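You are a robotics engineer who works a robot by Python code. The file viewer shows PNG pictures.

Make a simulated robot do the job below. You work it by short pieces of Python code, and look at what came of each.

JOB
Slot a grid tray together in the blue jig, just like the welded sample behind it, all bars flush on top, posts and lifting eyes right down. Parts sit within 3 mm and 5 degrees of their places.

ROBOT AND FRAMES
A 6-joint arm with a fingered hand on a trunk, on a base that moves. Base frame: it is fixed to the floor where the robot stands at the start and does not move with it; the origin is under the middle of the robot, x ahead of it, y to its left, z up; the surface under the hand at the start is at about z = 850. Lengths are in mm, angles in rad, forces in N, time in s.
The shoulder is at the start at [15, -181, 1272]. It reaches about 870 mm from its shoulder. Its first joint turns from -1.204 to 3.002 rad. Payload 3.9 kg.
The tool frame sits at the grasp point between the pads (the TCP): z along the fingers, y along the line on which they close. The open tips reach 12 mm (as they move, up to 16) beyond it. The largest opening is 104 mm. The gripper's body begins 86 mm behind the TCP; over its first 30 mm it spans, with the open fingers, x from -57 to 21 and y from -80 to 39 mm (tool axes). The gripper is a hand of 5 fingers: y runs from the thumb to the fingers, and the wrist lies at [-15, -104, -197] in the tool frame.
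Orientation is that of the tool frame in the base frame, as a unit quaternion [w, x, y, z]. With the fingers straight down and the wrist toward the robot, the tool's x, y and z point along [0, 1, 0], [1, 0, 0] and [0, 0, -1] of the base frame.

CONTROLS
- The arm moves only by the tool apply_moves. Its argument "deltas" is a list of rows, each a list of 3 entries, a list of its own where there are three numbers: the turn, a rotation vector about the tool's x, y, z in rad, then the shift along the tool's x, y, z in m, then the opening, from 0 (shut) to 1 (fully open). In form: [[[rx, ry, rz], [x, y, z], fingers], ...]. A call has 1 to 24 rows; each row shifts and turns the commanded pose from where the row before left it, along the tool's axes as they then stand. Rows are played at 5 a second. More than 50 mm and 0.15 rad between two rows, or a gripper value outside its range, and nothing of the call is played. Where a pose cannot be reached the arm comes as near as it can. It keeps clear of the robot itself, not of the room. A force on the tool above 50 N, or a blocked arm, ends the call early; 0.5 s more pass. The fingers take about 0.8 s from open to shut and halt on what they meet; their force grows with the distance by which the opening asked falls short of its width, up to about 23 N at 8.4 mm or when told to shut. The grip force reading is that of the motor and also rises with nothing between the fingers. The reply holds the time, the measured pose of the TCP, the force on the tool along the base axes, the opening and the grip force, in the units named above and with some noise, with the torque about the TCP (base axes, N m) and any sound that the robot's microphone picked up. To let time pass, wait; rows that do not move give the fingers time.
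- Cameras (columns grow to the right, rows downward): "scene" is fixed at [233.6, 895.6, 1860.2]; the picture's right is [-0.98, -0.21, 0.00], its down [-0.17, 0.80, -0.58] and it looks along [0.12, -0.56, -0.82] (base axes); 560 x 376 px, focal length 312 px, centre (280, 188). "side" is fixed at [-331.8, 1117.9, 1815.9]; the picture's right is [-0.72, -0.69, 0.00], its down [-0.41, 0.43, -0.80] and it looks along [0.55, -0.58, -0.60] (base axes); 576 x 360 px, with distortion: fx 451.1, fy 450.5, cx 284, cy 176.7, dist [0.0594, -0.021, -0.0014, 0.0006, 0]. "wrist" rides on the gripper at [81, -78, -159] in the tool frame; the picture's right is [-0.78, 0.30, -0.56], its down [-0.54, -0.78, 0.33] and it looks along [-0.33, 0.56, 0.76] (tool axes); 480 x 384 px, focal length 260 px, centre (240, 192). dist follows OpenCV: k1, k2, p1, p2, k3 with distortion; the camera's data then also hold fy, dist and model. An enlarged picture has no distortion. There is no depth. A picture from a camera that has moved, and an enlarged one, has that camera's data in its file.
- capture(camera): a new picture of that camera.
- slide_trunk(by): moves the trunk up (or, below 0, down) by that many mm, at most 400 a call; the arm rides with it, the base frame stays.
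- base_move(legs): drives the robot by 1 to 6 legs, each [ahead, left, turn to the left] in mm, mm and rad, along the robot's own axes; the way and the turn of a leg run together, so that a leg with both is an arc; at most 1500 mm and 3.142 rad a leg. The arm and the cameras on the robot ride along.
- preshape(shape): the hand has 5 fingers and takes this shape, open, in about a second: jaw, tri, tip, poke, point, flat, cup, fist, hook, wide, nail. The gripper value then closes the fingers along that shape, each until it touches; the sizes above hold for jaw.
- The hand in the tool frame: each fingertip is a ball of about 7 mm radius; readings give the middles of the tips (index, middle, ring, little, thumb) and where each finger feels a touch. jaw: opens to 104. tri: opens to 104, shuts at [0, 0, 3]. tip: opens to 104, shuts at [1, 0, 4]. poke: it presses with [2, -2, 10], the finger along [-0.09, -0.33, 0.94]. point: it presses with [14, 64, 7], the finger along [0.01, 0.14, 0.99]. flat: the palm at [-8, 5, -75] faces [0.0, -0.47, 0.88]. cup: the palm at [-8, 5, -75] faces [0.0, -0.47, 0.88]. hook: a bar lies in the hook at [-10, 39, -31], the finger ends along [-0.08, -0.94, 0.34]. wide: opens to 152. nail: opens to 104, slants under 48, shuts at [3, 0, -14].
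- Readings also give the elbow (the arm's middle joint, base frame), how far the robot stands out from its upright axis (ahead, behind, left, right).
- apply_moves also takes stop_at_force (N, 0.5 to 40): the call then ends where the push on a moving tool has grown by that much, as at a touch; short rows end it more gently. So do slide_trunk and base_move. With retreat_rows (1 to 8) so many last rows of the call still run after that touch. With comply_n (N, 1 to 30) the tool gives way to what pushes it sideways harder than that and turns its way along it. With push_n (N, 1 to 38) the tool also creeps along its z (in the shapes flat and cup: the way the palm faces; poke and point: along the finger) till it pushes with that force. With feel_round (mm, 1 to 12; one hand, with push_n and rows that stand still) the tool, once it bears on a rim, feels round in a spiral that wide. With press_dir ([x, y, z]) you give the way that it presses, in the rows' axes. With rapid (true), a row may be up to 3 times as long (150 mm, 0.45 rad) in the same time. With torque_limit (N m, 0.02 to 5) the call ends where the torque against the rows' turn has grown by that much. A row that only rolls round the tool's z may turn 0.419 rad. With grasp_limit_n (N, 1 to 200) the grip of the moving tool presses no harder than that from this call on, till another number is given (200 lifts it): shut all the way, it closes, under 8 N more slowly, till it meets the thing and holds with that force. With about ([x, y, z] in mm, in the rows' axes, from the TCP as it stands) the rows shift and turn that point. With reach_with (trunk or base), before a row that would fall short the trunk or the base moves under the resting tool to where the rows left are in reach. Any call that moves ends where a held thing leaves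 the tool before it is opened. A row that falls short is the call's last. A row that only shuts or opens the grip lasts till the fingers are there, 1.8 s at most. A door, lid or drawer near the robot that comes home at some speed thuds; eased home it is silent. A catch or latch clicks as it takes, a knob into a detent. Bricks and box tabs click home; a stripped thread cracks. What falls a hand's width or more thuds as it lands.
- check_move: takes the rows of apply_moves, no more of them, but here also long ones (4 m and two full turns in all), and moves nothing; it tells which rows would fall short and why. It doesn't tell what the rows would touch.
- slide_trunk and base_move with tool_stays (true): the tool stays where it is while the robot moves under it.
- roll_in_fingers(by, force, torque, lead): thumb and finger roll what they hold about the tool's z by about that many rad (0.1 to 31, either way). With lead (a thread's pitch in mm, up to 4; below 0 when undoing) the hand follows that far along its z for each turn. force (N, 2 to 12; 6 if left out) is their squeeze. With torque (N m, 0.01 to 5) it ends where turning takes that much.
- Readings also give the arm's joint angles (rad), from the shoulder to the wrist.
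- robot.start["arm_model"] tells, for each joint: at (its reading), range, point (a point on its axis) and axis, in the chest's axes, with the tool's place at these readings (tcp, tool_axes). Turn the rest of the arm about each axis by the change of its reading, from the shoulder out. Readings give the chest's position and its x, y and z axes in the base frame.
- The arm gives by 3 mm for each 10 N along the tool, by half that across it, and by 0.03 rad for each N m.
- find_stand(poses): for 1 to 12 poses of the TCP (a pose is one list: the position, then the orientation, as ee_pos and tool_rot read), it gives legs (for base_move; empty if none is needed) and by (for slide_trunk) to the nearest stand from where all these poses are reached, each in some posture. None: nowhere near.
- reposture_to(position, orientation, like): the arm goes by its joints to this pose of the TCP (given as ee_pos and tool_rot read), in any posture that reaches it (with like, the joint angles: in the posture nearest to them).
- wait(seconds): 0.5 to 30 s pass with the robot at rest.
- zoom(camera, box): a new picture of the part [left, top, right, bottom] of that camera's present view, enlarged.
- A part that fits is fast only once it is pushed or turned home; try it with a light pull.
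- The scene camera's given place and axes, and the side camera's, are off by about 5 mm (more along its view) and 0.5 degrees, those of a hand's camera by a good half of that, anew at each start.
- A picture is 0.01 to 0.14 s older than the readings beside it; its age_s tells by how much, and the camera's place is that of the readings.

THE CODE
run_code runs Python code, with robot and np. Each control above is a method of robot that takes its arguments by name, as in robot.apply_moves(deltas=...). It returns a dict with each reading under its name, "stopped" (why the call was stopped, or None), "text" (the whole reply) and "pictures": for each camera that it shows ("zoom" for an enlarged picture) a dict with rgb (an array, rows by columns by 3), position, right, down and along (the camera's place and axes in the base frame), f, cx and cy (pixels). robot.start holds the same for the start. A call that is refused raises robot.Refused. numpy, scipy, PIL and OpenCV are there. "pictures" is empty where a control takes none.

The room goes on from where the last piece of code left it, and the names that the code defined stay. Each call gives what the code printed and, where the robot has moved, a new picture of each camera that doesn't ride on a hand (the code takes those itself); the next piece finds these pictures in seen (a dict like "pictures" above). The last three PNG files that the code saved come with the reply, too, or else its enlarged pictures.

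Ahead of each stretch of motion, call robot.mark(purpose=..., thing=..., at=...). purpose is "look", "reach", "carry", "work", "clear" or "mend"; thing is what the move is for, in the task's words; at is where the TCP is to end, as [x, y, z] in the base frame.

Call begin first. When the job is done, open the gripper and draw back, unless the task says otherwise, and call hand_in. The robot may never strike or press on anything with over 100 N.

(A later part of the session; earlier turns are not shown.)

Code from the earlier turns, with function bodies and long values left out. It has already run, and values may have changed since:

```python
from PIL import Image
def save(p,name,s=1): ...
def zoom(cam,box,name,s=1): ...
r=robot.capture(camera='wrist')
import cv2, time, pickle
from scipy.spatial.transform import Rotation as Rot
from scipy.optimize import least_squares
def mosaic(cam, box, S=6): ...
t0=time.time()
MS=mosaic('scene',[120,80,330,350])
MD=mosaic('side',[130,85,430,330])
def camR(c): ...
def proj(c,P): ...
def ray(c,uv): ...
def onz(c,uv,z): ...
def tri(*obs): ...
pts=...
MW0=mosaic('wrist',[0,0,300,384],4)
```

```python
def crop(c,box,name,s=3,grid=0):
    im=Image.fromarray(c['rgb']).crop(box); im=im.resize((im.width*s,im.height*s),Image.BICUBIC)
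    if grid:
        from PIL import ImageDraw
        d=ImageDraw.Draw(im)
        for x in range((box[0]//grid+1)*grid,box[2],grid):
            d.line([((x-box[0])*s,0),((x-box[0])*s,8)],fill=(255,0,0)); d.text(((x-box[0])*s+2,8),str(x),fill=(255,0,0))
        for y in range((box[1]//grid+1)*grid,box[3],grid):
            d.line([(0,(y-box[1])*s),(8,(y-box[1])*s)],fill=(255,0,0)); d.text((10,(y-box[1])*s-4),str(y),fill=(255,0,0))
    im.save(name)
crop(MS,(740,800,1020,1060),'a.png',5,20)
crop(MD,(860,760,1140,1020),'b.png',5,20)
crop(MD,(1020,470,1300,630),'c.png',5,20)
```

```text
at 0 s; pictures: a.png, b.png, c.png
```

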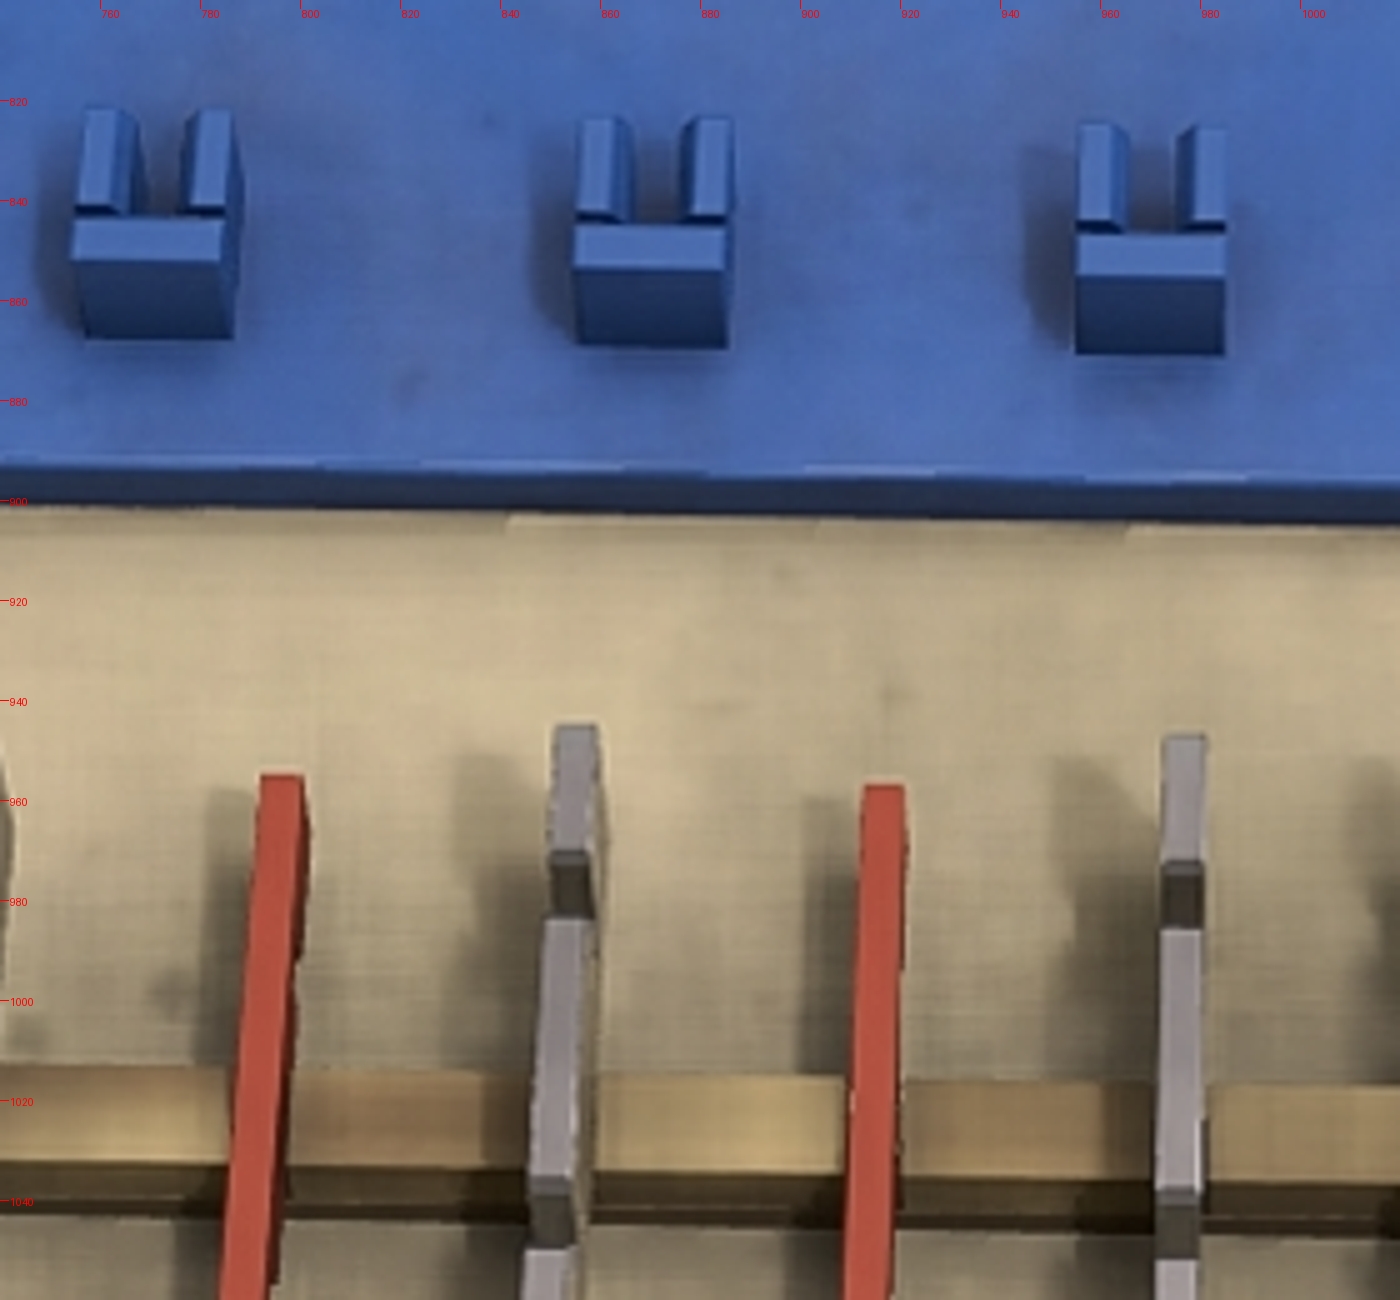

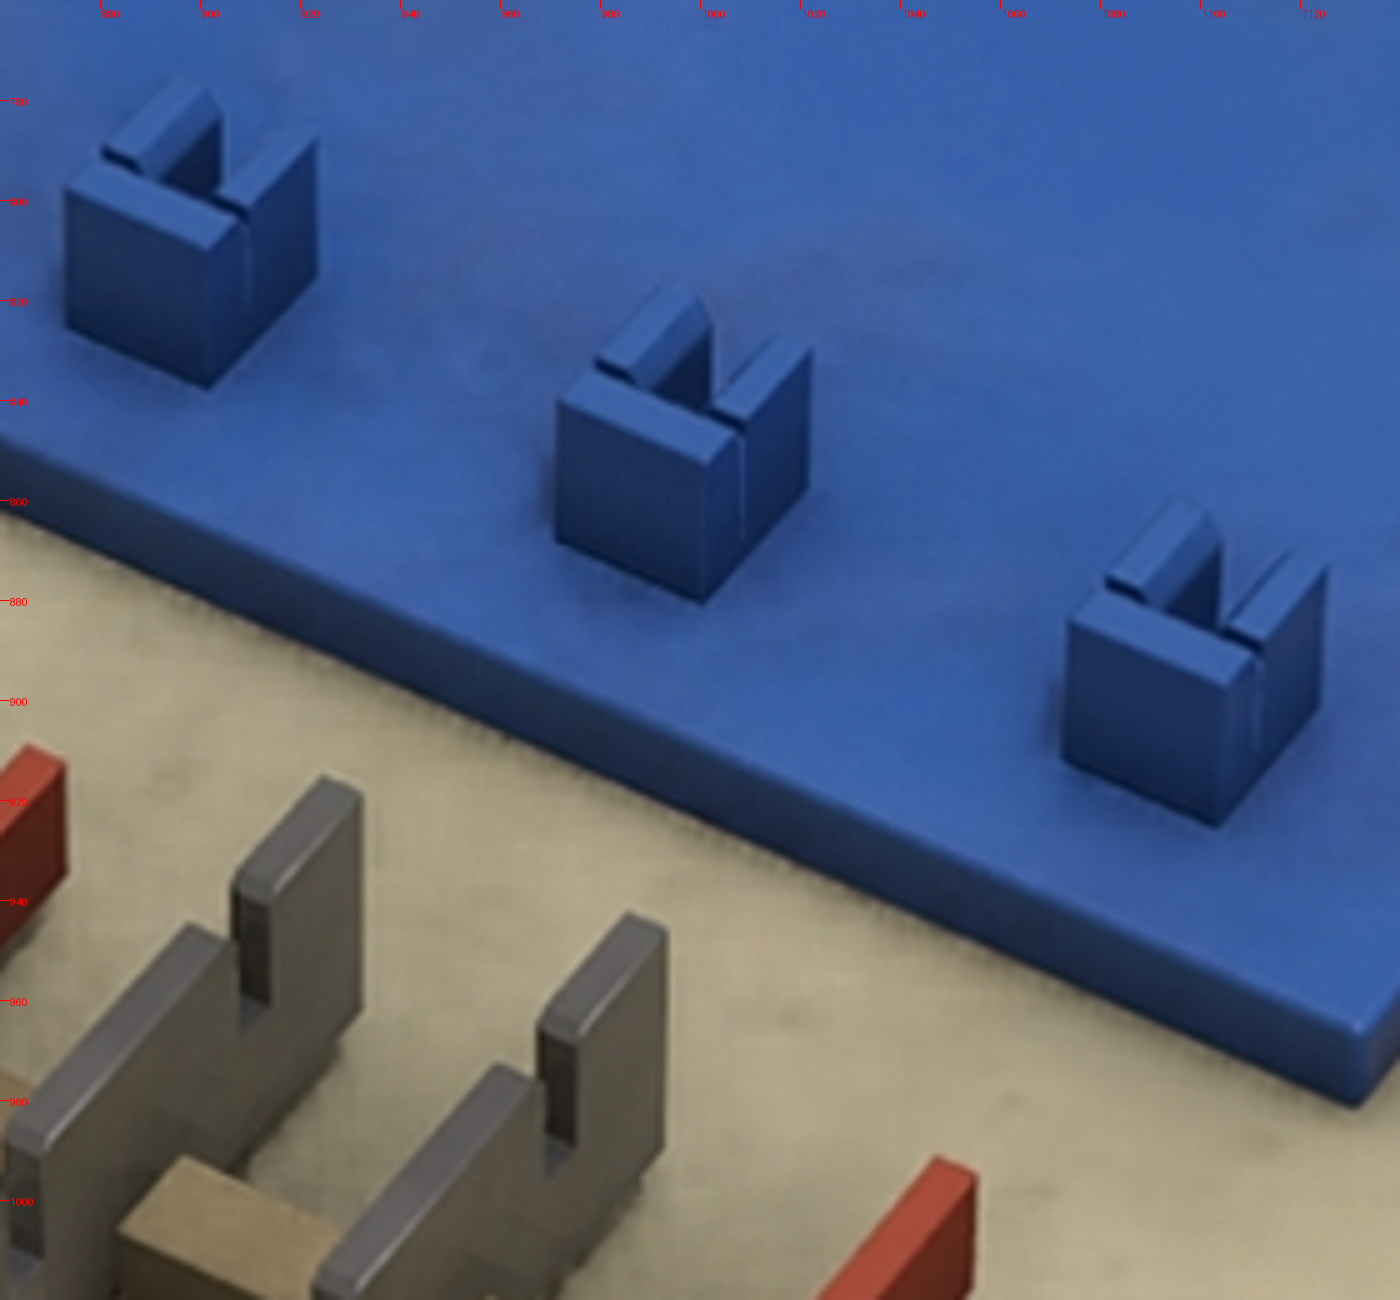

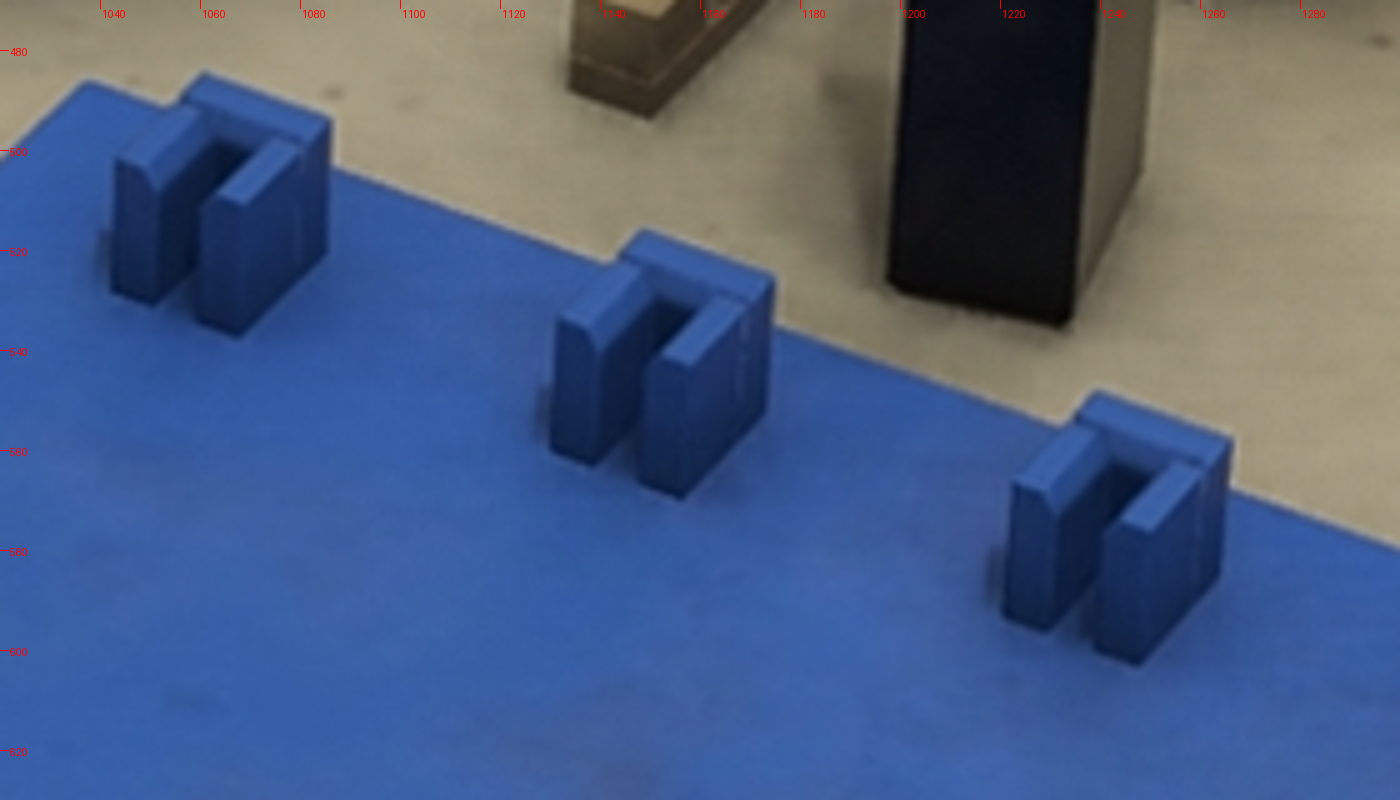

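```python
src=r'''
import numpy as np, cv2
from PIL import Image, ImageDraw
from scipy.spatial.transform import Rotation as Rot
from scipy.optimize import least_squares
from scipy.ndimage import map_coordinates
from matplotlib.path import Path as _P
'''
try:
    import matplotlib; print('mpl ok')
except Exception as e: print(e)

def Rz(a): c,s=np.cos(a),np.sin(a); return np.array([[c,-s,0],[s,c,0],[0,0,1.]])
def rv(v): return Rot.from_rotvec(v).as_matrix()
# a body = (edges (n,2,3), boxes (m,2,3) local lo/hi, R, t)
def box_edges(lo,hi):
    x0,y0,z0=lo;x1,y1,z1=hi
    c=np.array([[x0,y0,z0],[x1,y0,z0],[x1,y1,z0],[x0,y1,z0],[x0,y0,z1],[x1,y0,z1],[x1,y1,z1],[x0,y1,z1]],float)
    idx=[(0,1),(1,2),(2,3),(3,0),(4,5),(5,6),(6,7),(7,4),(0,4),(1,5),(2,6),(3,7)]
    return np.array([[c[a],c[b]] for a,b in idx])
def bar_geom(L,H,T,tops,td,bots,bd,sw=6.,ch=1.5,chb=None):
    # x along, y thickness, z from 0 to H
    if chb is None: chb=ch
    E=[]
    def seg(a,b):
        for y in(-T/2,T/2): E.append([[a[0],y,a[1]],[b[0],y,b[1]]])
    def cross(a): E.append([[a[0],-T/2,a[1]],[a[0],T/2,a[1]]])
    for s in(-1,1):
        seg((s*L/2,0),(s*L/2,H)); cross((s*L/2,0)); cross((s*L/2,H))
    for xs,z,d,sg,c in((tops,H,td,-1,ch),(bots,0,bd,1,chb)):
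        x=-L/2
        for xc in xs:
            seg((x,z),(xc-sw/2-c,z))
            for s in(-1,1):
                seg((xc+s*sw/2,z+sg*c),(xc+s*sw/2,z+sg*d))
            seg((xc-sw/2,z+sg*d),(xc+sw/2,z+sg*d))
            x=xc+sw/2+c
        seg((x,z),(L/2,z))
    B=[];x=-L/2
    for xc,top in sorted([(a,1) for a in tops]+[(a,0) for a in bots]):
        B.append([[x,-T/2,0],[xc-sw/2,T/2,H]])
        B.append([[xc-sw/2,-T/2,0 if top else bd],[xc+sw/2,T/2,H-td if top else H]])
        x=xc+sw/2
    B.append([[x,-T/2,0],[L/2,T/2,H]])
    return np.array(E,float),np.array(B,float)
def occluded(C,P,bodies,eps=0.12):
    occ=np.zeros(len(P),bool)
    for (E,B,R,t) in bodies:
        if B is None or len(B)==0: continue
        c=(C-t)@R; p=(P-t)@R; d=p-c
        d=np.where(np.abs(d)<1e-9,1e-9,d)
        lo=B[:,0].min(0);hi=B[:,1].max(0)
        t0=(lo-c)/d;t1=(hi-c)/d
        a=np.minimum(t0,t1).max(1);b=np.maximum(t0,t1).min(1)
        m=np.where((a<b)&(a<1)&(b>0)&~occ)[0]
        if len(m)==0: continue
        dd=d[m][:,None,:]
        t0=(B[None,:,0]+eps-c)/dd;t1=(B[None,:,1]-eps-c)/dd
        a=np.minimum(t0,t1).max(2);b=np.maximum(t0,t1).min(2)
        occ[m]|=((a<b)&(a<1)&(b>0)).any(1)
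    return occ
def world_edges(b): return b[0]@b[2].T+b[3]
def prep(c,sig=0.8):
    if 'g' not in c:
        im=np.sqrt(c['rgb'].astype(np.float32)+4)*16
        c['g']=cv2.GaussianBlur(im,(0,0),sig)
    return c['g']
def samples(c,body,occl,step=4.,margin=0.8):
    W=world_edges(body); out=[]
    ln=np.linalg.norm(W[:,1]-W[:,0],axis=1)
    ei=[];ss=[]
    for i,l in enumerate(ln):
        if l<2.5: continue
        n=max(2,int(l/step)) 
        if l<12: n=3
        s=(margin+(np.arange(n)+0.5)/n*(l-2*margin))/l
        ei+= [i]*n; ss+=list(s)
    ei=np.array(ei);ss=np.array(ss)
    P=W[ei,0]+(W[ei,1]-W[ei,0])*ss[:,None]
    front=((P-c['position'])@camR(c)[2])>30
    uv=proj(c,P); h,w=c['rgb'].shape[:2]
    ok=front&(uv[:,0]>12)&(uv[:,0]<w-12)&(uv[:,1]>12)&(uv[:,1]<h-12)
    if 'mask' in c:
        ii=np.where(ok)[0]; ok[ii]=c['mask'][uv[ii,1].astype(int),uv[ii,0].astype(int)]
    ei,ss,P=ei[ok],ss[ok],P[ok]
    if len(P):
        ok=~occluded(c['position'],P,occl)
        ei,ss,P=ei[ok],ss[ok],P[ok]
    return ei,ss,P,W
from scipy.ndimage import map_coordinates
def measure(c,body,occl,rng,step=4.,thr=2.5):
    ei,ss,P,W=samples(c,body,occl,step)
    if len(ei)==0: return None
    uv=proj(c,P); D=W[ei,1]-W[ei,0]; D/=np.linalg.norm(D,axis=1)[:,None]
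    tg=proj(c,P+0.5*D)-proj(c,P-0.5*D); sc=np.linalg.norm(tg,axis=1); tg/=np.maximum(sc,1e-9)[:,None]
    n=np.stack([-tg[:,1],tg[:,0]],1)
    g=prep(c); o=np.arange(-rng-1,rng+1.01,0.5)
    prof=0
    for k in(-1.,0,1.):
        q=uv[:,None,:]+n[:,None,:]*o[None,:,None]+tg[:,None,:]*k-0.5
        prof=prof+cv2.remap(g,q[...,0].astype(np.float32),q[...,1].astype(np.float32),cv2.INTER_LINEAR)/3
    gr=np.linalg.norm(prof[:,2:]-prof[:,:-2],axis=2)/np.sqrt(3); oo=o[1:-1]
    pk=(gr[:,1:-1]>=gr[:,:-2])&(gr[:,1:-1]>=gr[:,2:])
    score=np.where(pk,np.minimum(gr[:,1:-1],14)*np.exp(-0.5*(oo[1:-1]/(0.6*rng))**2),0)
    j=score.argmax(1)+1; r=np.arange(len(j))
    a,b,cc=gr[r,j-1],gr[r,j],gr[r,j+1]
    off=oo[j]+0.5*np.clip(0.5*(a-cc)/np.minimum(a-2*b+cc,-1e-6),-1,1)
    ok=(score.max(1)>0)&(b>thr)&(sc>0.15)
    w=np.clip(b/10,0.3,1)
    return dict(ei=ei[ok],ss=ss[ok],q=(uv+n*off[:,None])[ok],n=n[ok],w=w[ok],off=off[ok],tot=len(ok))
def resid(c,body,m):
    W=world_edges(body); P=W[m['ei'],0]+(W[m['ei'],1]-W[m['ei'],0])*m['ss'][:,None]
    return ((proj(c,P)-m['q'])*m['n']).sum(1)*m['w']
def overlay(c,bodies,name,box=None,s=2,occl=None,col=(0,255,0)):
    h,w=c['rgb'].shape[:2]
    pts=[]
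    for b in bodies:
        ei,ss,P,W=samples(c,b,occl if occl is not None else bodies,step=1.5)
        if len(P): pts.append(proj(c,P))
    pts=np.concatenate(pts) if pts else np.zeros((0,2))
    if box is None: box=(0,0,w,h)
    if isinstance(box,str): box=(max(0,int(pts[:,0].min())-30),max(0,int(pts[:,1].min())-30),min(w,int(pts[:,0].max())+30),min(h,int(pts[:,1].max())+30))
    if s is None: s=min(1400/(box[2]-box[0]),1100/(box[3]-box[1]),5)
    im=Image.fromarray(c['rgb']).crop(box); W2,H2=int(im.width*s),int(im.height*s); sx,sy=W2/im.width,H2/im.height
    im=np.array(im.resize((W2,H2),Image.BICUBIC))
    for u,v in pts:
        x,y=int((u-box[0])*sx),int((v-box[1])*sy)
        if 0<=x<W2-1 and 0<=y<H2-1: im[y:y+1+(s>2),x:x+1+(s>2)]=col
    if name: Image.fromarray(im).save(name)
    return im
def adj(c,d):
    R=camR(c)@rv(np.asarray(d[3:6])).T
    o=dict(c); o.update(position=c['position']+np.asarray(d[:3]),right=R[0],down=R[1],along=R[2]); return o
for c in (MS,MD,MW0): prep(c)
# first: point-based adjustment with level constraints
obs={k:[(0,np.array(a,float)),(1,np.array(b,float))] for k,(a,b) in pts.items() if k not in('d4b',)}
wob={'postA':(930,716),'postB':(623,786),'postC':(441,711),'sp1':(179,387),'sign':(305,172),'tab_f':(1036,626),'jig_fr':(21,1056)}
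for k,v in wob.items(): obs[k].append((2,np.array(v,float)))
C0=[MS,MD,MW0]; names=list(obs)
P0=np.array([tri(*[(C0[i],uv) for i,uv in obs[k]])[0] for k in names])
groups=[['jig_fr','jig_nr','jig_nl','jig_fl'],['tab_f','tab_n'],['postA','postB','postC','postD'],['sp1','sp2','sp3','sp4'],['red1a','red1b','red3a','red3b'],['d1a','d1b','d4a'],['c7a','c7b']]
def f(x):
    cs=[adj(C0[i],x[6*i:6*i+6]) for i in range(3)]; P=x[18:].reshape(-1,3); r=[]
    for k,p in zip(names,P):
        for i,uv in obs[k]: r+=list((proj(cs[i],p)[0]-uv)/1.0)
    for g in groups:
        z=np.array([P[names.index(k),2] for k in g]); r+=list((z-z.mean())/0.3)
    for i in range(3):
        s=(5,0.009) if i<2 else (2.5,0.005)
        r+=list(x[6*i:6*i+3]/s[0])+list(x[6*i+3:6*i+6]/s[1])
    return np.array(r)
sol=least_squares(f,np.r_[np.zeros(18),P0.ravel()],loss='soft_l1')
print(sol.x[:18].reshape(3,6)*[1,1,1,57.3,57.3,57.3]); print(np.std(sol.fun))
PP=dict(zip(names,sol.x[18:].reshape(-1,3)))
for k in PP: print(k,PP[k])
dcam=sol.x[:18].reshape(3,6)
```

```text
No module named 'matplotlib'
[[ 1.171 -1.868  6.042 -0.074 -0.088 -0.003]
 [ 0.058 -0.298  1.52  -0.174 -0.196 -0.196]
 [-0.302  0.523 -1.565 -0.209 -0.022  0.079]]
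0.459408521318427
jig_fr [555.821  83.766 862.329]
jig_nr [310.952  36.041 862.327]
jig_nl [248.354 358.69  862.345]
jig_fl [492.098 406.745 862.309]
tab_f [1106.025 -275.348  850.729]
tab_n [ 344.686 -424.477  850.731]
postA [ 899.216 -187.053  938.37 ]
postB [753.879 -52.784 938.394]
postC [739.2    33.161 938.402]
postD [460.478  19.74  938.369]
sp1 [808.87  197.9   937.166]
sp2 [662.709 168.409 937.101]
sp3 [623.645 364.872 937.16 ]
sp4 [771.722 393.486 937.127]
red1a [430.15  440.905 872.262]
red1b [376.829 715.625 872.316]
red3a [258.9   407.862 872.269]
red3b [205.14  682.265 872.199]
d1a [464.651 448.106 887.129]
d1b [411.685 720.901 887.118]
d4a [293.178 414.757 887.18 ]
c7a [517.279 566.399 881.514]
c7b [509.069 784.598 881.504]
sign [ 897.277  205.276 1000.087]
sign2 [854.963 419.508 999.95 ]
at 0 s; pictures: none, as the robot has not moved
```

```python
CS,CD,CW=[adj(C0[i],dcam[i]) for i in range(3)]
zt=850.5
def ends(c,a,b,z):
    A=onz(c,a,z);B=onz(c,b,z); d=B-A; m=(A+B)/2
    return [m[0],m[1],np.arctan2(d[1],d[0])],np.linalg.norm(d)
init={}
for k,(a,b,z) in {'d1':((734,944),(684,1457),887.1),'d2':((855,945),(826,1459),887.1),'d3':((977,947),(968,1462),887.1),'d4':((1038,949),(1039,1464),887.1),
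 'r1':((797,956),(758,1469),872.3),'r2':((917,957),(898,1472),872.3),'r3':((1097,961),(1109,1477),872.3),
 'c7':((582,1123),(452,1553),881.5),'c1':((740,222),(713,442),881.5),'c2':((633,207),(591,426),881.5),'c3':((498,114),(451,315),881.5),
 'c4':((880,170),(605,150),881.5),'c5':((964,96),(693,114),881.5),'c6':((1128,66),(1114,260),881.5)}.items():
    init[k],L=ends(CS,a,b,z); print(k,np.round(init[k],3),round(L,1))
th=np.arctan2(*(PP['jig_fr']-PP['jig_nr']+PP['jig_fl']-PP['jig_nl'])[[1,0]]); jc=np.mean([PP[k] for k in groups[0]],0)
print(th,jc,np.linalg.norm(PP['jig_fr']-PP['jig_nr']),np.linalg.norm(PP['jig_fr']-PP['jig_fl']))
def J(P): return (np.asarray(P)-jc)@Rz(th)
for a,b in [((854,853.5),(873,797.5)),((884.5,854),(901.5,809.5)),((955,855),(971,840)),((985,855.4),(1001.5,852.5)),((955,870.5),(971,868)),((985,870.7),(1000.5,880.8)),((985,825),(1022.5,829))]:
    P,e=tri((CS,a),(CD,b)); print(J(P),e)
for b in [(1081,484.5),(1061,484.5),(1086,494),(1043,502),(1067,511)]: print(J(onz(CD,b,jc[2]+18)))
crop(MD,(60,1040,340,1220),'a.png',5,20)
crop(MD,(170,790,310,960),'b.png',6,20)
crop(MD,(440,1230,760,1450),'c.png',4,20)
```

```text
d1 [438.222 584.276   1.763] 277.4
d2 [369.875 570.438   1.763] 277.6
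d3 [301.208 557.09    1.761] 277.7
d4 [266.839 550.848   1.76 ] 277.4
r1 [403.504 578.302   1.763] 279.4
r2 [335.125 564.7     1.762] 280.2
r3 [232.337 545.18    1.761] 279.9
c7 [513.157 675.506   1.609] 217.7
c1 [609.585 -33.587   1.766] 224.4
c2 [696.482 -31.353   1.753] 226.5
c3 [ 834.867 -114.199    1.772] 227.4
c4 [ 649.676 -212.925    0.102] 220.2
c5 [ 598.968 -292.169    0.312] 219.9
c6 [ 356.787 -276.9      1.685] 231.0
0.19356813688776855 [401.806 221.31  862.327] 249.47550859476718 329.20485137137615
[ 39.558 146.91   19.437] [array([ 0.2, -0.3]), array([-0.4,  0.2])]
[ 21.32  147.717  20.598] [array([ 0.1, -0.1]), array([-0.2,  0.1])]
[-20.682 147.467  19.97 ] [array([-0. ,  0.1]), array([ 0.1, -0. ])]
[-38.647 147.433  20.169] [array([ 0.1, -0.1]), array([-0.1,  0.1])]
[-20.65  147.167   0.3  ] [array([ 0., -0.]), array([-0.1,  0. ])]
[-38.71  147.523   0.917] [array([-0.1,  0.2]), array([ 0.3, -0.2])]
[-38.454 126.398  19.863] [array([ 0.1, -0.1]), array([-0.2,  0.1])]
[  89.797 -158.398   18.   ]
[  99.98  -151.937   18.   ]
[  82.331 -151.375   18.   ]
[  99.922 -130.401   18.   ]
[  83.189 -130.074   18.   ]
at 0 s; pictures: a.png, b.png, c.png
```

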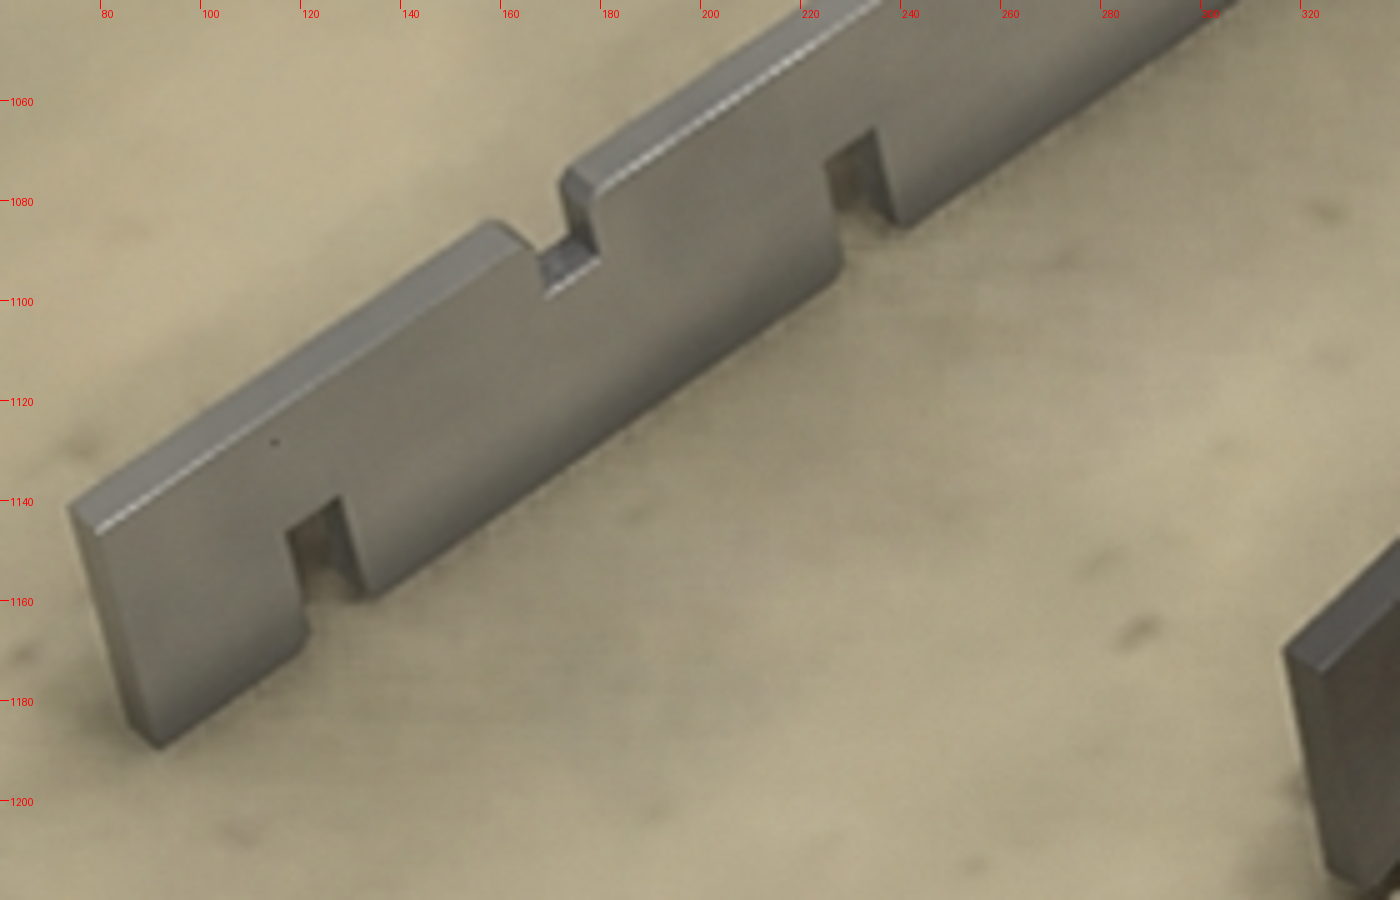

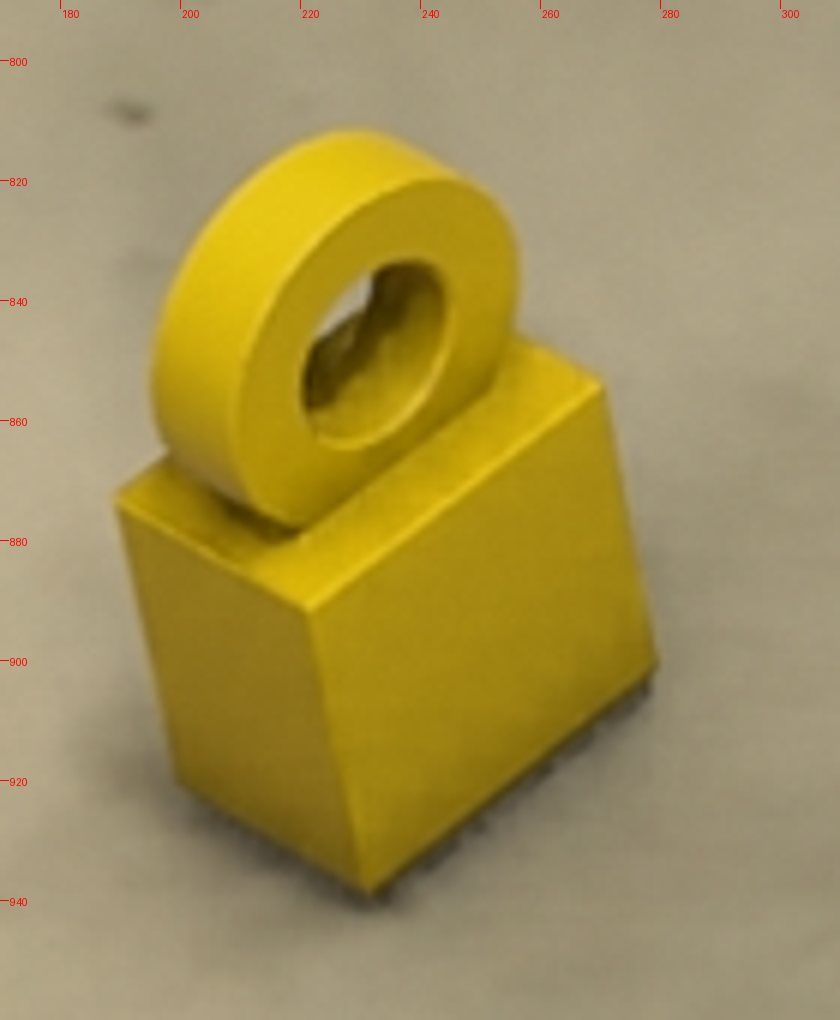

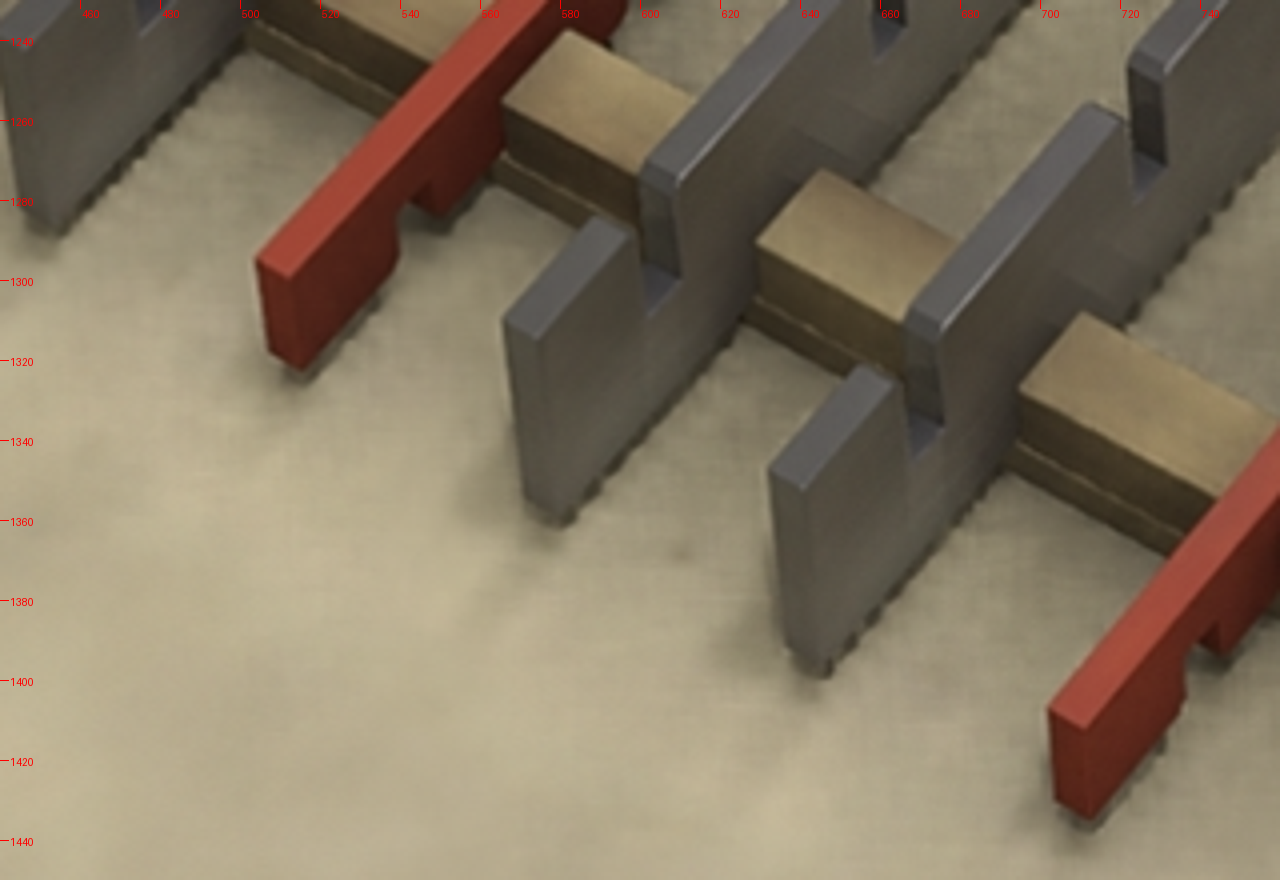

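```python
class Rec(dict):
    def __init__(s,d): super().__init__(d); s.used=set()
    def __getitem__(s,k): s.used.add(k); return dict.__getitem__(s,k)
Pm={}
Pm.update(zt=850.5,T=5.,H=30.5,Ld=278.,Lr=280.,Lc=220.,Hr=16.,pv=40.,pu=60.,sd=15.5,nd=8.,rd=8.,sw=6.2,ch=2.,
  jx=jc[0],jy=jc[1],jth=th,jz=862.3,jW=249.5,jL=329.2,sH=20.,sW=18.,s0=126.5,s1=147.4,sg=6.2,
  pA=24.,pB=34.,pH=75.,pz=2.,eA=23.,eB=33.,eH=34.,ez=3.,eR=15.5,er=7.5,eT=11.,eC=45.)
def setpose(k,x,y,a,z=0,rx=0,ry=0):
    Pm.update({k+'.x':x,k+'.y':y,k+'.a':a,k+'.z':z,k+'.rx':rx,k+'.ry':ry})
for k,v in init.items(): setpose(k,*v,z={'d':6.,'r':6.,'c':0}[k[0]])
Pm['c1.y']-=2;Pm['c2.y']-=3;Pm['c3.y']-=3;Pm['c6.y']-=5
def poseof(p,k):
    R=Rz(p[k+'.a'])@rv([p[k+'.rx'],p[k+'.ry'],0]); return R,np.array([p[k+'.x'],p[k+'.y'],p['zt']+p[k+'.z']])
def circ(r,y,zc,n=16,a0=0,a1=2*np.pi):
    a=np.linspace(a0,a1,n+1); r=r*(1+(a[1]-a[0])**2/12); P=np.stack([r*np.cos(a),np.full(n+1,y),zc+r*np.sin(a)],1); return np.stack([P[:-1],P[1:]],1)
def geom(p,kind):
    if kind=='d': return bar_geom(p['Ld'],p['H'],p['T'],np.arange(-3,4)*p['pv'],p['sd'],[],0,p['sw'],p['ch'])
    if kind=='r': return bar_geom(p['Lr'],p['Hr'],p['T'],[],0,np.arange(-3,4)*p['pv'],p['rd'],p['sw'],p['ch'])
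    if kind=='c': return bar_geom(p['Lc'],p['H'],p['T'],np.arange(-1,2)*p['pu'],p['nd'],(np.arange(4)-1.5)*p['pu'],p['sd'],p['sw'],p['ch'])
    if kind=='p':
        lo,hi=[-p['pB']/2,-p['pA']/2,p['pz']],[p['pB']/2,p['pA']/2,p['pH']]
        return box_edges(lo,hi),np.array([[lo,hi],[[-6,-6,p['pH']],[6,6,p['pH']+12]]])
    if kind=='e':
        lo,hi=[-p['eB']/2,-p['eA']/2,p['ez']],[p['eB']/2,p['eA']/2,p['eH']]
        E=[box_edges(lo,hi)]+[circ(p['eR'],s*p['eT']/2,p['eC'],12,-0.6,np.pi+0.6) for s in(-1,1)]+[circ(p['er'],s*p['eT']/2,p['eC'],10) for s in(-1,1)]
        B=[[lo,hi]]
        for a in (0.2,0.45,0.7,0.95,1.2,1.4):
            x,z=p['eR']*np.cos(a)*.98,p['eR']*np.sin(a)*.98
            B.append([[-x,-p['eT']/2,p['eC']-z],[x,p['eT']/2,p['eC']+z]])
        return np.concatenate(E),np.array(B)
def jig_body(p):
    lo,hi=[-p['jW']/2,-p['jL']/2,p['zt']-p['jz']],[p['jW']/2,p['jL']/2,0]
    E=[box_edges(lo,hi)];B=[[lo,hi]]; H=p['sH'];w=p['sW']/2;g=p['sg']/2
    for i in range(4):
        u=(i-1.5)*p['pu']
        for s in(-1,1):
            a,b=s*p['s0'],s*p['s1']; m=s*(p['s1']-7)
            e=[[[u-w,b,0],[u+w,b,0]],[[u-w,b,H],[u+w,b,H]]]
            for q in(-1,1):
                e+=[[[u+q*w,b,0],[u+q*w,b,H]],[[u+q*w,a,0],[u+q*w,a,H]],[[u+q*w,a,0],[u+q*w,b,0]],[[u+q*w,a,H],[u+q*w,b,H]],
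                    [[u+q*g,a,0],[u+q*g,a,H-3]],[[u+q*w,a,0],[u+q*g,a,0]],[[u+q*g,a,H-2.5],[u+q*g,m,H-2.5]]]
                B.append([[min(u+q*g,u+q*w),min(a,b),0],[max(u+q*g,u+q*w),max(a,b),H-2.5]])
                B.append([[min(u+q*(g+2),u+q*w),min(a,b),0],[max(u+q*(g+2),u+q*w),max(a,b),H]])
            B.append([[u-w,min(m,b),0],[u+w,max(m,b),H]])
            E.append(np.array(e,float))
    return np.concatenate(E),np.array(B,float),Rz(p['jth']),np.array([p['jx'],p['jy'],p['jz']])
def body(p,k):
    if k=='jig': return jig_body(p)
    return geom(p,k[0])+poseof(p,k)
def camp(p,name,c): return adj(c,[p[name+'.%d'%i] for i in range(6)])
for n,d in zip(('scene','side','w0'),dcam):
    for i in range(6): Pm[n+'.%d'%i]=d[i]
# posts and eyes: first guesses
def cor(c,uvs,z): return np.array([onz(c,u,z) for u in uvs])
for k,n in zip(('p1','p2','p3','p4'),('postD','postC','postB','postA')): print(k,PP[n])
print(cor(CW,[(447,683),(483,717),(429,757),(391,724)],925)); print(cor(CW,[(601,758),(645,771),(630,829),(585,815)],925)); print(cor(CW,[(903,699),(931,700),(940,747),(911,750)],925))
print(cor(CS,[(888,350),(924,347),(928,376),(892,381)],925))
print(cor(CD,[(189,872.5),(221.5,892),(270.5,853.5)],884)); print(cor(CD,[(199,920),(232,939),(280,901)],853))
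print(cor(CW,[(184,1381),(249,1333),(294,1413),(231,1459)],884))
```

```text
p1 [460.478  19.74  938.369]
p2 [739.2    33.161 938.402]
p3 [753.879 -52.784 938.394]
p4 [ 899.216 -187.053  938.37 ]
[[758.882  39.632 925.   ]
 [753.388  17.973 925.   ]
 [722.67   26.387 925.   ]
 [727.307  47.508 925.   ]]
[[767.123 -37.865 925.   ]
 [773.73  -59.648 925.   ]
 [742.158 -67.888 925.   ]
 [736.548 -45.879 925.   ]]
[[ 908.281 -171.329  925.   ]
 [ 920.545 -188.667  925.   ]
 [ 894.204 -206.393  925.   ]
 [ 879.69  -189.359  925.   ]]
[[477.561   5.689 925.   ]
 [453.765  -2.328 925.   ]
 [445.012  23.929 925.   ]
 [468.098  33.634 925.   ]]
[[619.478 650.287 884.   ]
 [595.895 647.253 884.   ]
 [601.426 614.002 884.   ]]
[[617.836 651.336 853.   ]
 [594.341 647.748 853.   ]
 [599.478 614.914 853.   ]]
[[477.487 -34.036 884.   ]
 [497.811 -44.757 884.   ]
 [478.776 -75.157 884.   ]
 [459.892 -63.586 884.   ]]
at 0 s; pictures: none, as the robot has not moved
```

```python
setpose('p1',460.8,17,1.895);setpose('p2',740.5,33,-0.245);setpose('p3',754.5,-52.8,0.28);setpose('p4',900,-188,0.585)
setpose('e1',610.5,632,1.73);setpose('e2',478.5,-54.4,1.03)
Pm.update(pA=23.5,pB=32,eA=23.5,eB=33.5)
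def fit(P,views,keys,free,prior={},rngs=(6,4,3,2,2),occ_extra=(),verbose=True,step=4.,extra=None,bodyf=None,fs=0.5):
    # views: list of (camfun(p), keys or None)
    bodyf=bodyf or body
    P=dict(P); P0_={k:prior[k][0] for k in prior}; idx={k:i for i,k in enumerate(free)}
    def h(k): return 1e-4 if (k.endswith(('.a','.rx','.ry','.3','.4','.5')) or k=='jth') else 1e-2
    for rng in rngs:
        blocks=[]
        for vi,v in enumerate(views):
            cf=v[0]; ks=v[1] or keys; c=cf(P)
            bods={k:bodyf(P,k) for k in ks}
            occl=list(bods.values())+[bodyf(P,k) for k in (v[2] if len(v)>2 else [])]+list(occ_extra)
            for k in ks:
                m=measure(c,bods[k],occl,rng,step)
                if m is not None and len(m['ei'])>3: blocks.append((vi,k,m))
        for it in range(3):
            Hs=np.zeros((len(free),)*2); g=np.zeros(len(free)); stats={}
            cc={}
            for vi,v in enumerate(views):
                p=Rec(P); c=v[0](p); dc={}
                for k in p.used&set(free): q=dict(P); q[k]+=h(k); dc[k]=v[0](q)
                cc[vi]=(c,dc)
            bb={}
            for k0 in set(b[1] for b in blocks):
                p=Rec(P); b=bodyf(p,k0); db={}
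                for k in p.used&set(free): q=dict(P); q[k]+=h(k); db[k]=bodyf(q,k0)
                bb[k0]=(b,db)
            for vi,k0,m in blocks:
                c,dc=cc[vi]; b,db=bb[k0]; r=resid(c,b,m)
                ks=list(set(dc)|set(db)); 
                stats[(vi,k0)]=(len(r),m['tot'],round(float(np.median(np.abs(r))),2))
                if not ks: continue
                Jm=np.stack([(resid(dc.get(k,c),db.get(k,b),m)-r)/h(k) for k in ks],1)
                s=max(fs,rng/5); w=1/(1+(r/s)**2)/1.0
                ii=[idx[k] for k in ks]
                Hs[np.ix_(ii,ii)]+=Jm.T@(Jm*w[:,None]); g[ii]+=Jm.T@(w*r)
            for k,(mu,sg) in prior.items():
                if k in idx: Hs[idx[k],idx[k]]+=1/sg**2; g[idx[k]]+=(P[k]-mu)/sg**2
            if extra:
                r=extra(P); Jm=np.stack([(extra({**P,k:P[k]+h(k)})-r)/h(k) for k in free],1); Hs+=Jm.T@Jm; g+=Jm.T@r
            Hs+=np.diag([1e-6/h(k)**2 for k in free])
            d=-np.linalg.solve(Hs,g)
            for k,x in zip(free,d): P[k]+=x
    sd=dict(zip(free,np.sqrt(np.diag(np.linalg.inv(Hs)))))
    return P,sd,stats
keys=['jig']+list(init)+['p1','p2','p3','p4','e1','e2']
mask=np.ones(MW0['rgb'].shape[:2],np.uint8)
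cv2.fillPoly(mask,[np.array([(770,1390),(770,1260),(850,1170),(960,1120),(970,600),(1200,560),(1200,1300),(900,1390)])],0); MW0['mask']=mask>0
views=[(lambda p:camp(p,'scene',MS),None),(lambda p:camp(p,'side',MD),None),(lambda p:camp(p,'w0',MW0),None)]
dims='zt T H Ld Lr Lc Hr pv pu sd nd rd sw jx jy jth jz jW jL sH sW s0 s1 sg pA pB pH pz eA eB eH ez eR er eT eC'.split()
camk=[n+'.%d'%i for n in('scene','side','w0') for i in range(6)]
posek=[k+s for k in keys[1:] for s in('.x','.y','.a')]+[k+s for k in keys if k[0] in'dr' for s in('.z','.rx')]
prior={k:(0,(5 if k[0]=='s' else 2.5) if k[-1] in '012' else (0.009 if k[0]=='s' else 0.005)) for k in camk}
prior['zt']=(850,1.0)
t0=time.time()
P1,sd,st=fit(Pm,views,keys,posek,{},rngs=(8,5))
P1,sd,st=fit(P1,views,keys,dims+camk+posek,prior,rngs=(5,4,3,2,2))
print(time.time()-t0)
print({k:round(P1[k],2) for k in dims}); print([round(P1[k],4) for k in camk])
for k in keys[1:]: print(k,[round(P1[k+s],3) for s in('.x','.y','.a','.z','.rx')],[st.get((i,k)) for i in range(3)])
bs=[body(P1,k) for k in keys]
overlay(views[1][0](P1),bs,'a.png',(820,40,1740,660),1.7); overlay(views[1][0](P1),bs,'b.png',(50,720,1160,1450),1.4); overlay(views[2][0](P1),bs,'c.png',(0,650,1000,1500),1.4);
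```

```text
9.381945371627808
{'zt': np.float64(850.15), 'T': np.float64(4.93), 'H': np.float64(29.59), 'Ld': np.float64(279.89), 'Lr': np.float64(279.84), 'Lc': np.float64(219.77), 'Hr': np.float64(15.86), 'pv': np.float64(40.02), 'pu': np.float64(60.0), 'sd': np.float64(15.26), 'nd': np.float64(7.92), 'rd': np.float64(8.21), 'sw': np.float64(5.9), 'jx': np.float64(402.42), 'jy': np.float64(222.08), 'jth': np.float64(0.19), 'jz': np.float64(860.84), 'jW': np.float64(249.79), 'jL': np.float64(329.73), 'sH': np.float64(20.35), 'sW': np.float64(17.88), 's0': np.float64(127.58), 's1': np.float64(148.07), 'sg': np.float64(5.68), 'pA': np.float64(23.2), 'pB': np.float64(32.93), 'pH': np.float64(74.35), 'pz': np.float64(2.21), 'eA': np.float64(23.46), 'eB': np.float64(32.97), 'eH': np.float64(35.16), 'ez': np.float64(3.11), 'eR': np.float64(15.68), 'er': np.float64(8.55), 'eT': np.float64(9.8), 'eC': np.float64(47.54)}
[np.float64(0.4686), np.float64(1.0164), np.float64(0.8639), np.float64(-0.0038), np.float64(-0.004), np.float64(-0.0015), np.float64(0.1683), np.float64(1.0861), np.float64(-0.5372), np.float64(-0.0029), np.float64(-0.0044), np.float64(-0.0038), np.float64(-0.1621), np.float64(-0.5403), np.float64(-1.018), np.float64(-0.0009), np.float64(0.0001), np.float64(0.0035)]
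d1 [np.float64(439.214), np.float64(586.012), np.float64(1.761), np.float64(5.737), np.float64(-0.002)] [(271, 281, 0.17), (266, 281, 0.14), None]
d2 [np.float64(370.48), np.float64(572.654), np.float64(1.761), np.float64(5.649), np.float64(-0.001)] [(275, 281, 0.19), (252, 275, 0.13), None]
d3 [np.float64(301.859), np.float64(559.326), np.float64(1.761), np.float64(5.486), np.float64(-0.004)] [(391, 397, 0.24), (243, 271, 0.11), None]
d4 [np.float64(266.43), np.float64(552.531), np.float64(1.761), np.float64(4.868), np.float64(0.038)] [(326, 328, 0.41), (233, 271, 0.36), None]
r1 [np.float64(404.892), np.float64(579.381), np.float64(1.761), np.float64(5.558), np.float64(-0.009)] [(267, 267, 0.13), (259, 267, 0.08), None]
r2 [np.float64(335.897), np.float64(566.287), np.float64(1.761), np.float64(5.818), np.float64(-0.009)] [(268, 268, 0.32), (257, 267, 0.07), None]
r3 [np.float64(233.116), np.float64(546.084), np.float64(1.761), np.float64(5.185), np.float64(-0.011)] [(266, 267, 0.19), (254, 267, 0.13), None]
c7 [np.float64(514.44), np.float64(676.618), np.float64(1.608), 0, 0] [(234, 243, 0.13), (240, 249, 0.13), None]
c1 [np.float64(611.352), np.float64(-37.77), np.float64(1.758), 0, 0] [(218, 234, 0.2), (215, 230, 0.12), (221, 238, 0.18)]
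c2 [np.float64(698.564), np.float64(-36.416), np.float64(1.736), 0, 0] [(223, 234, 0.15), (213, 230, 0.14), (222, 237, 0.12)]
c3 [np.float64(838.093), np.float64(-120.395), np.float64(1.756), 0, 0] [(213, 233, 0.13), (170, 186, 0.2), (241, 246, 0.11)]
c4 [np.float64(650.214), np.float64(-213.932), np.float64(0.1), 0, 0] [(244, 253, 0.15), (220, 250, 0.13), (224, 239, 0.13)]
c5 [np.float64(599.137), np.float64(-291.93), np.float64(0.306), 0, 0] [(247, 252, 0.16), (252, 257, 0.17), (113, 118, 0.17)]
c6 [np.float64(357.031), np.float64(-283.553), np.float64(1.685), 0, 0] [(254, 258, 0.21), (222, 230, 0.14), None]
p1 [np.float64(460.502), np.float64(20.877), np.float64(1.972), 0, 0] [(88, 90, 0.25), (90, 90, 0.14), (50, 53, 0.34)]
p2 [np.float64(740.651), np.float64(33.38), np.float64(-0.257), 0, 0] [(88, 89, 0.24), (88, 88, 0.21), (91, 93, 0.24)]
p3 [np.float64(754.888), np.float64(-52.593), np.float64(0.266), 0, 0] [(85, 86, 0.18), (83, 88, 0.34), (93, 93, 0.2)]
p4 [np.float64(901.245), np.float64(-187.56), np.float64(0.631), 0, 0] [(90, 90, 0.22), (89, 90, 0.2), (89, 89, 0.29)]
e1 [np.float64(608.235), np.float64(635.017), np.float64(1.725), 0, 0] [(149, 151, 0.21), (148, 149, 0.26), None]
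e2 [np.float64(478.115), np.float64(-54.46), np.float64(1.027), 0, 0] [(130, 131, 0.28), (134, 134, 0.29), (153, 156, 0.41)]
at 0 s; pictures: a.png, b.png, c.png
```

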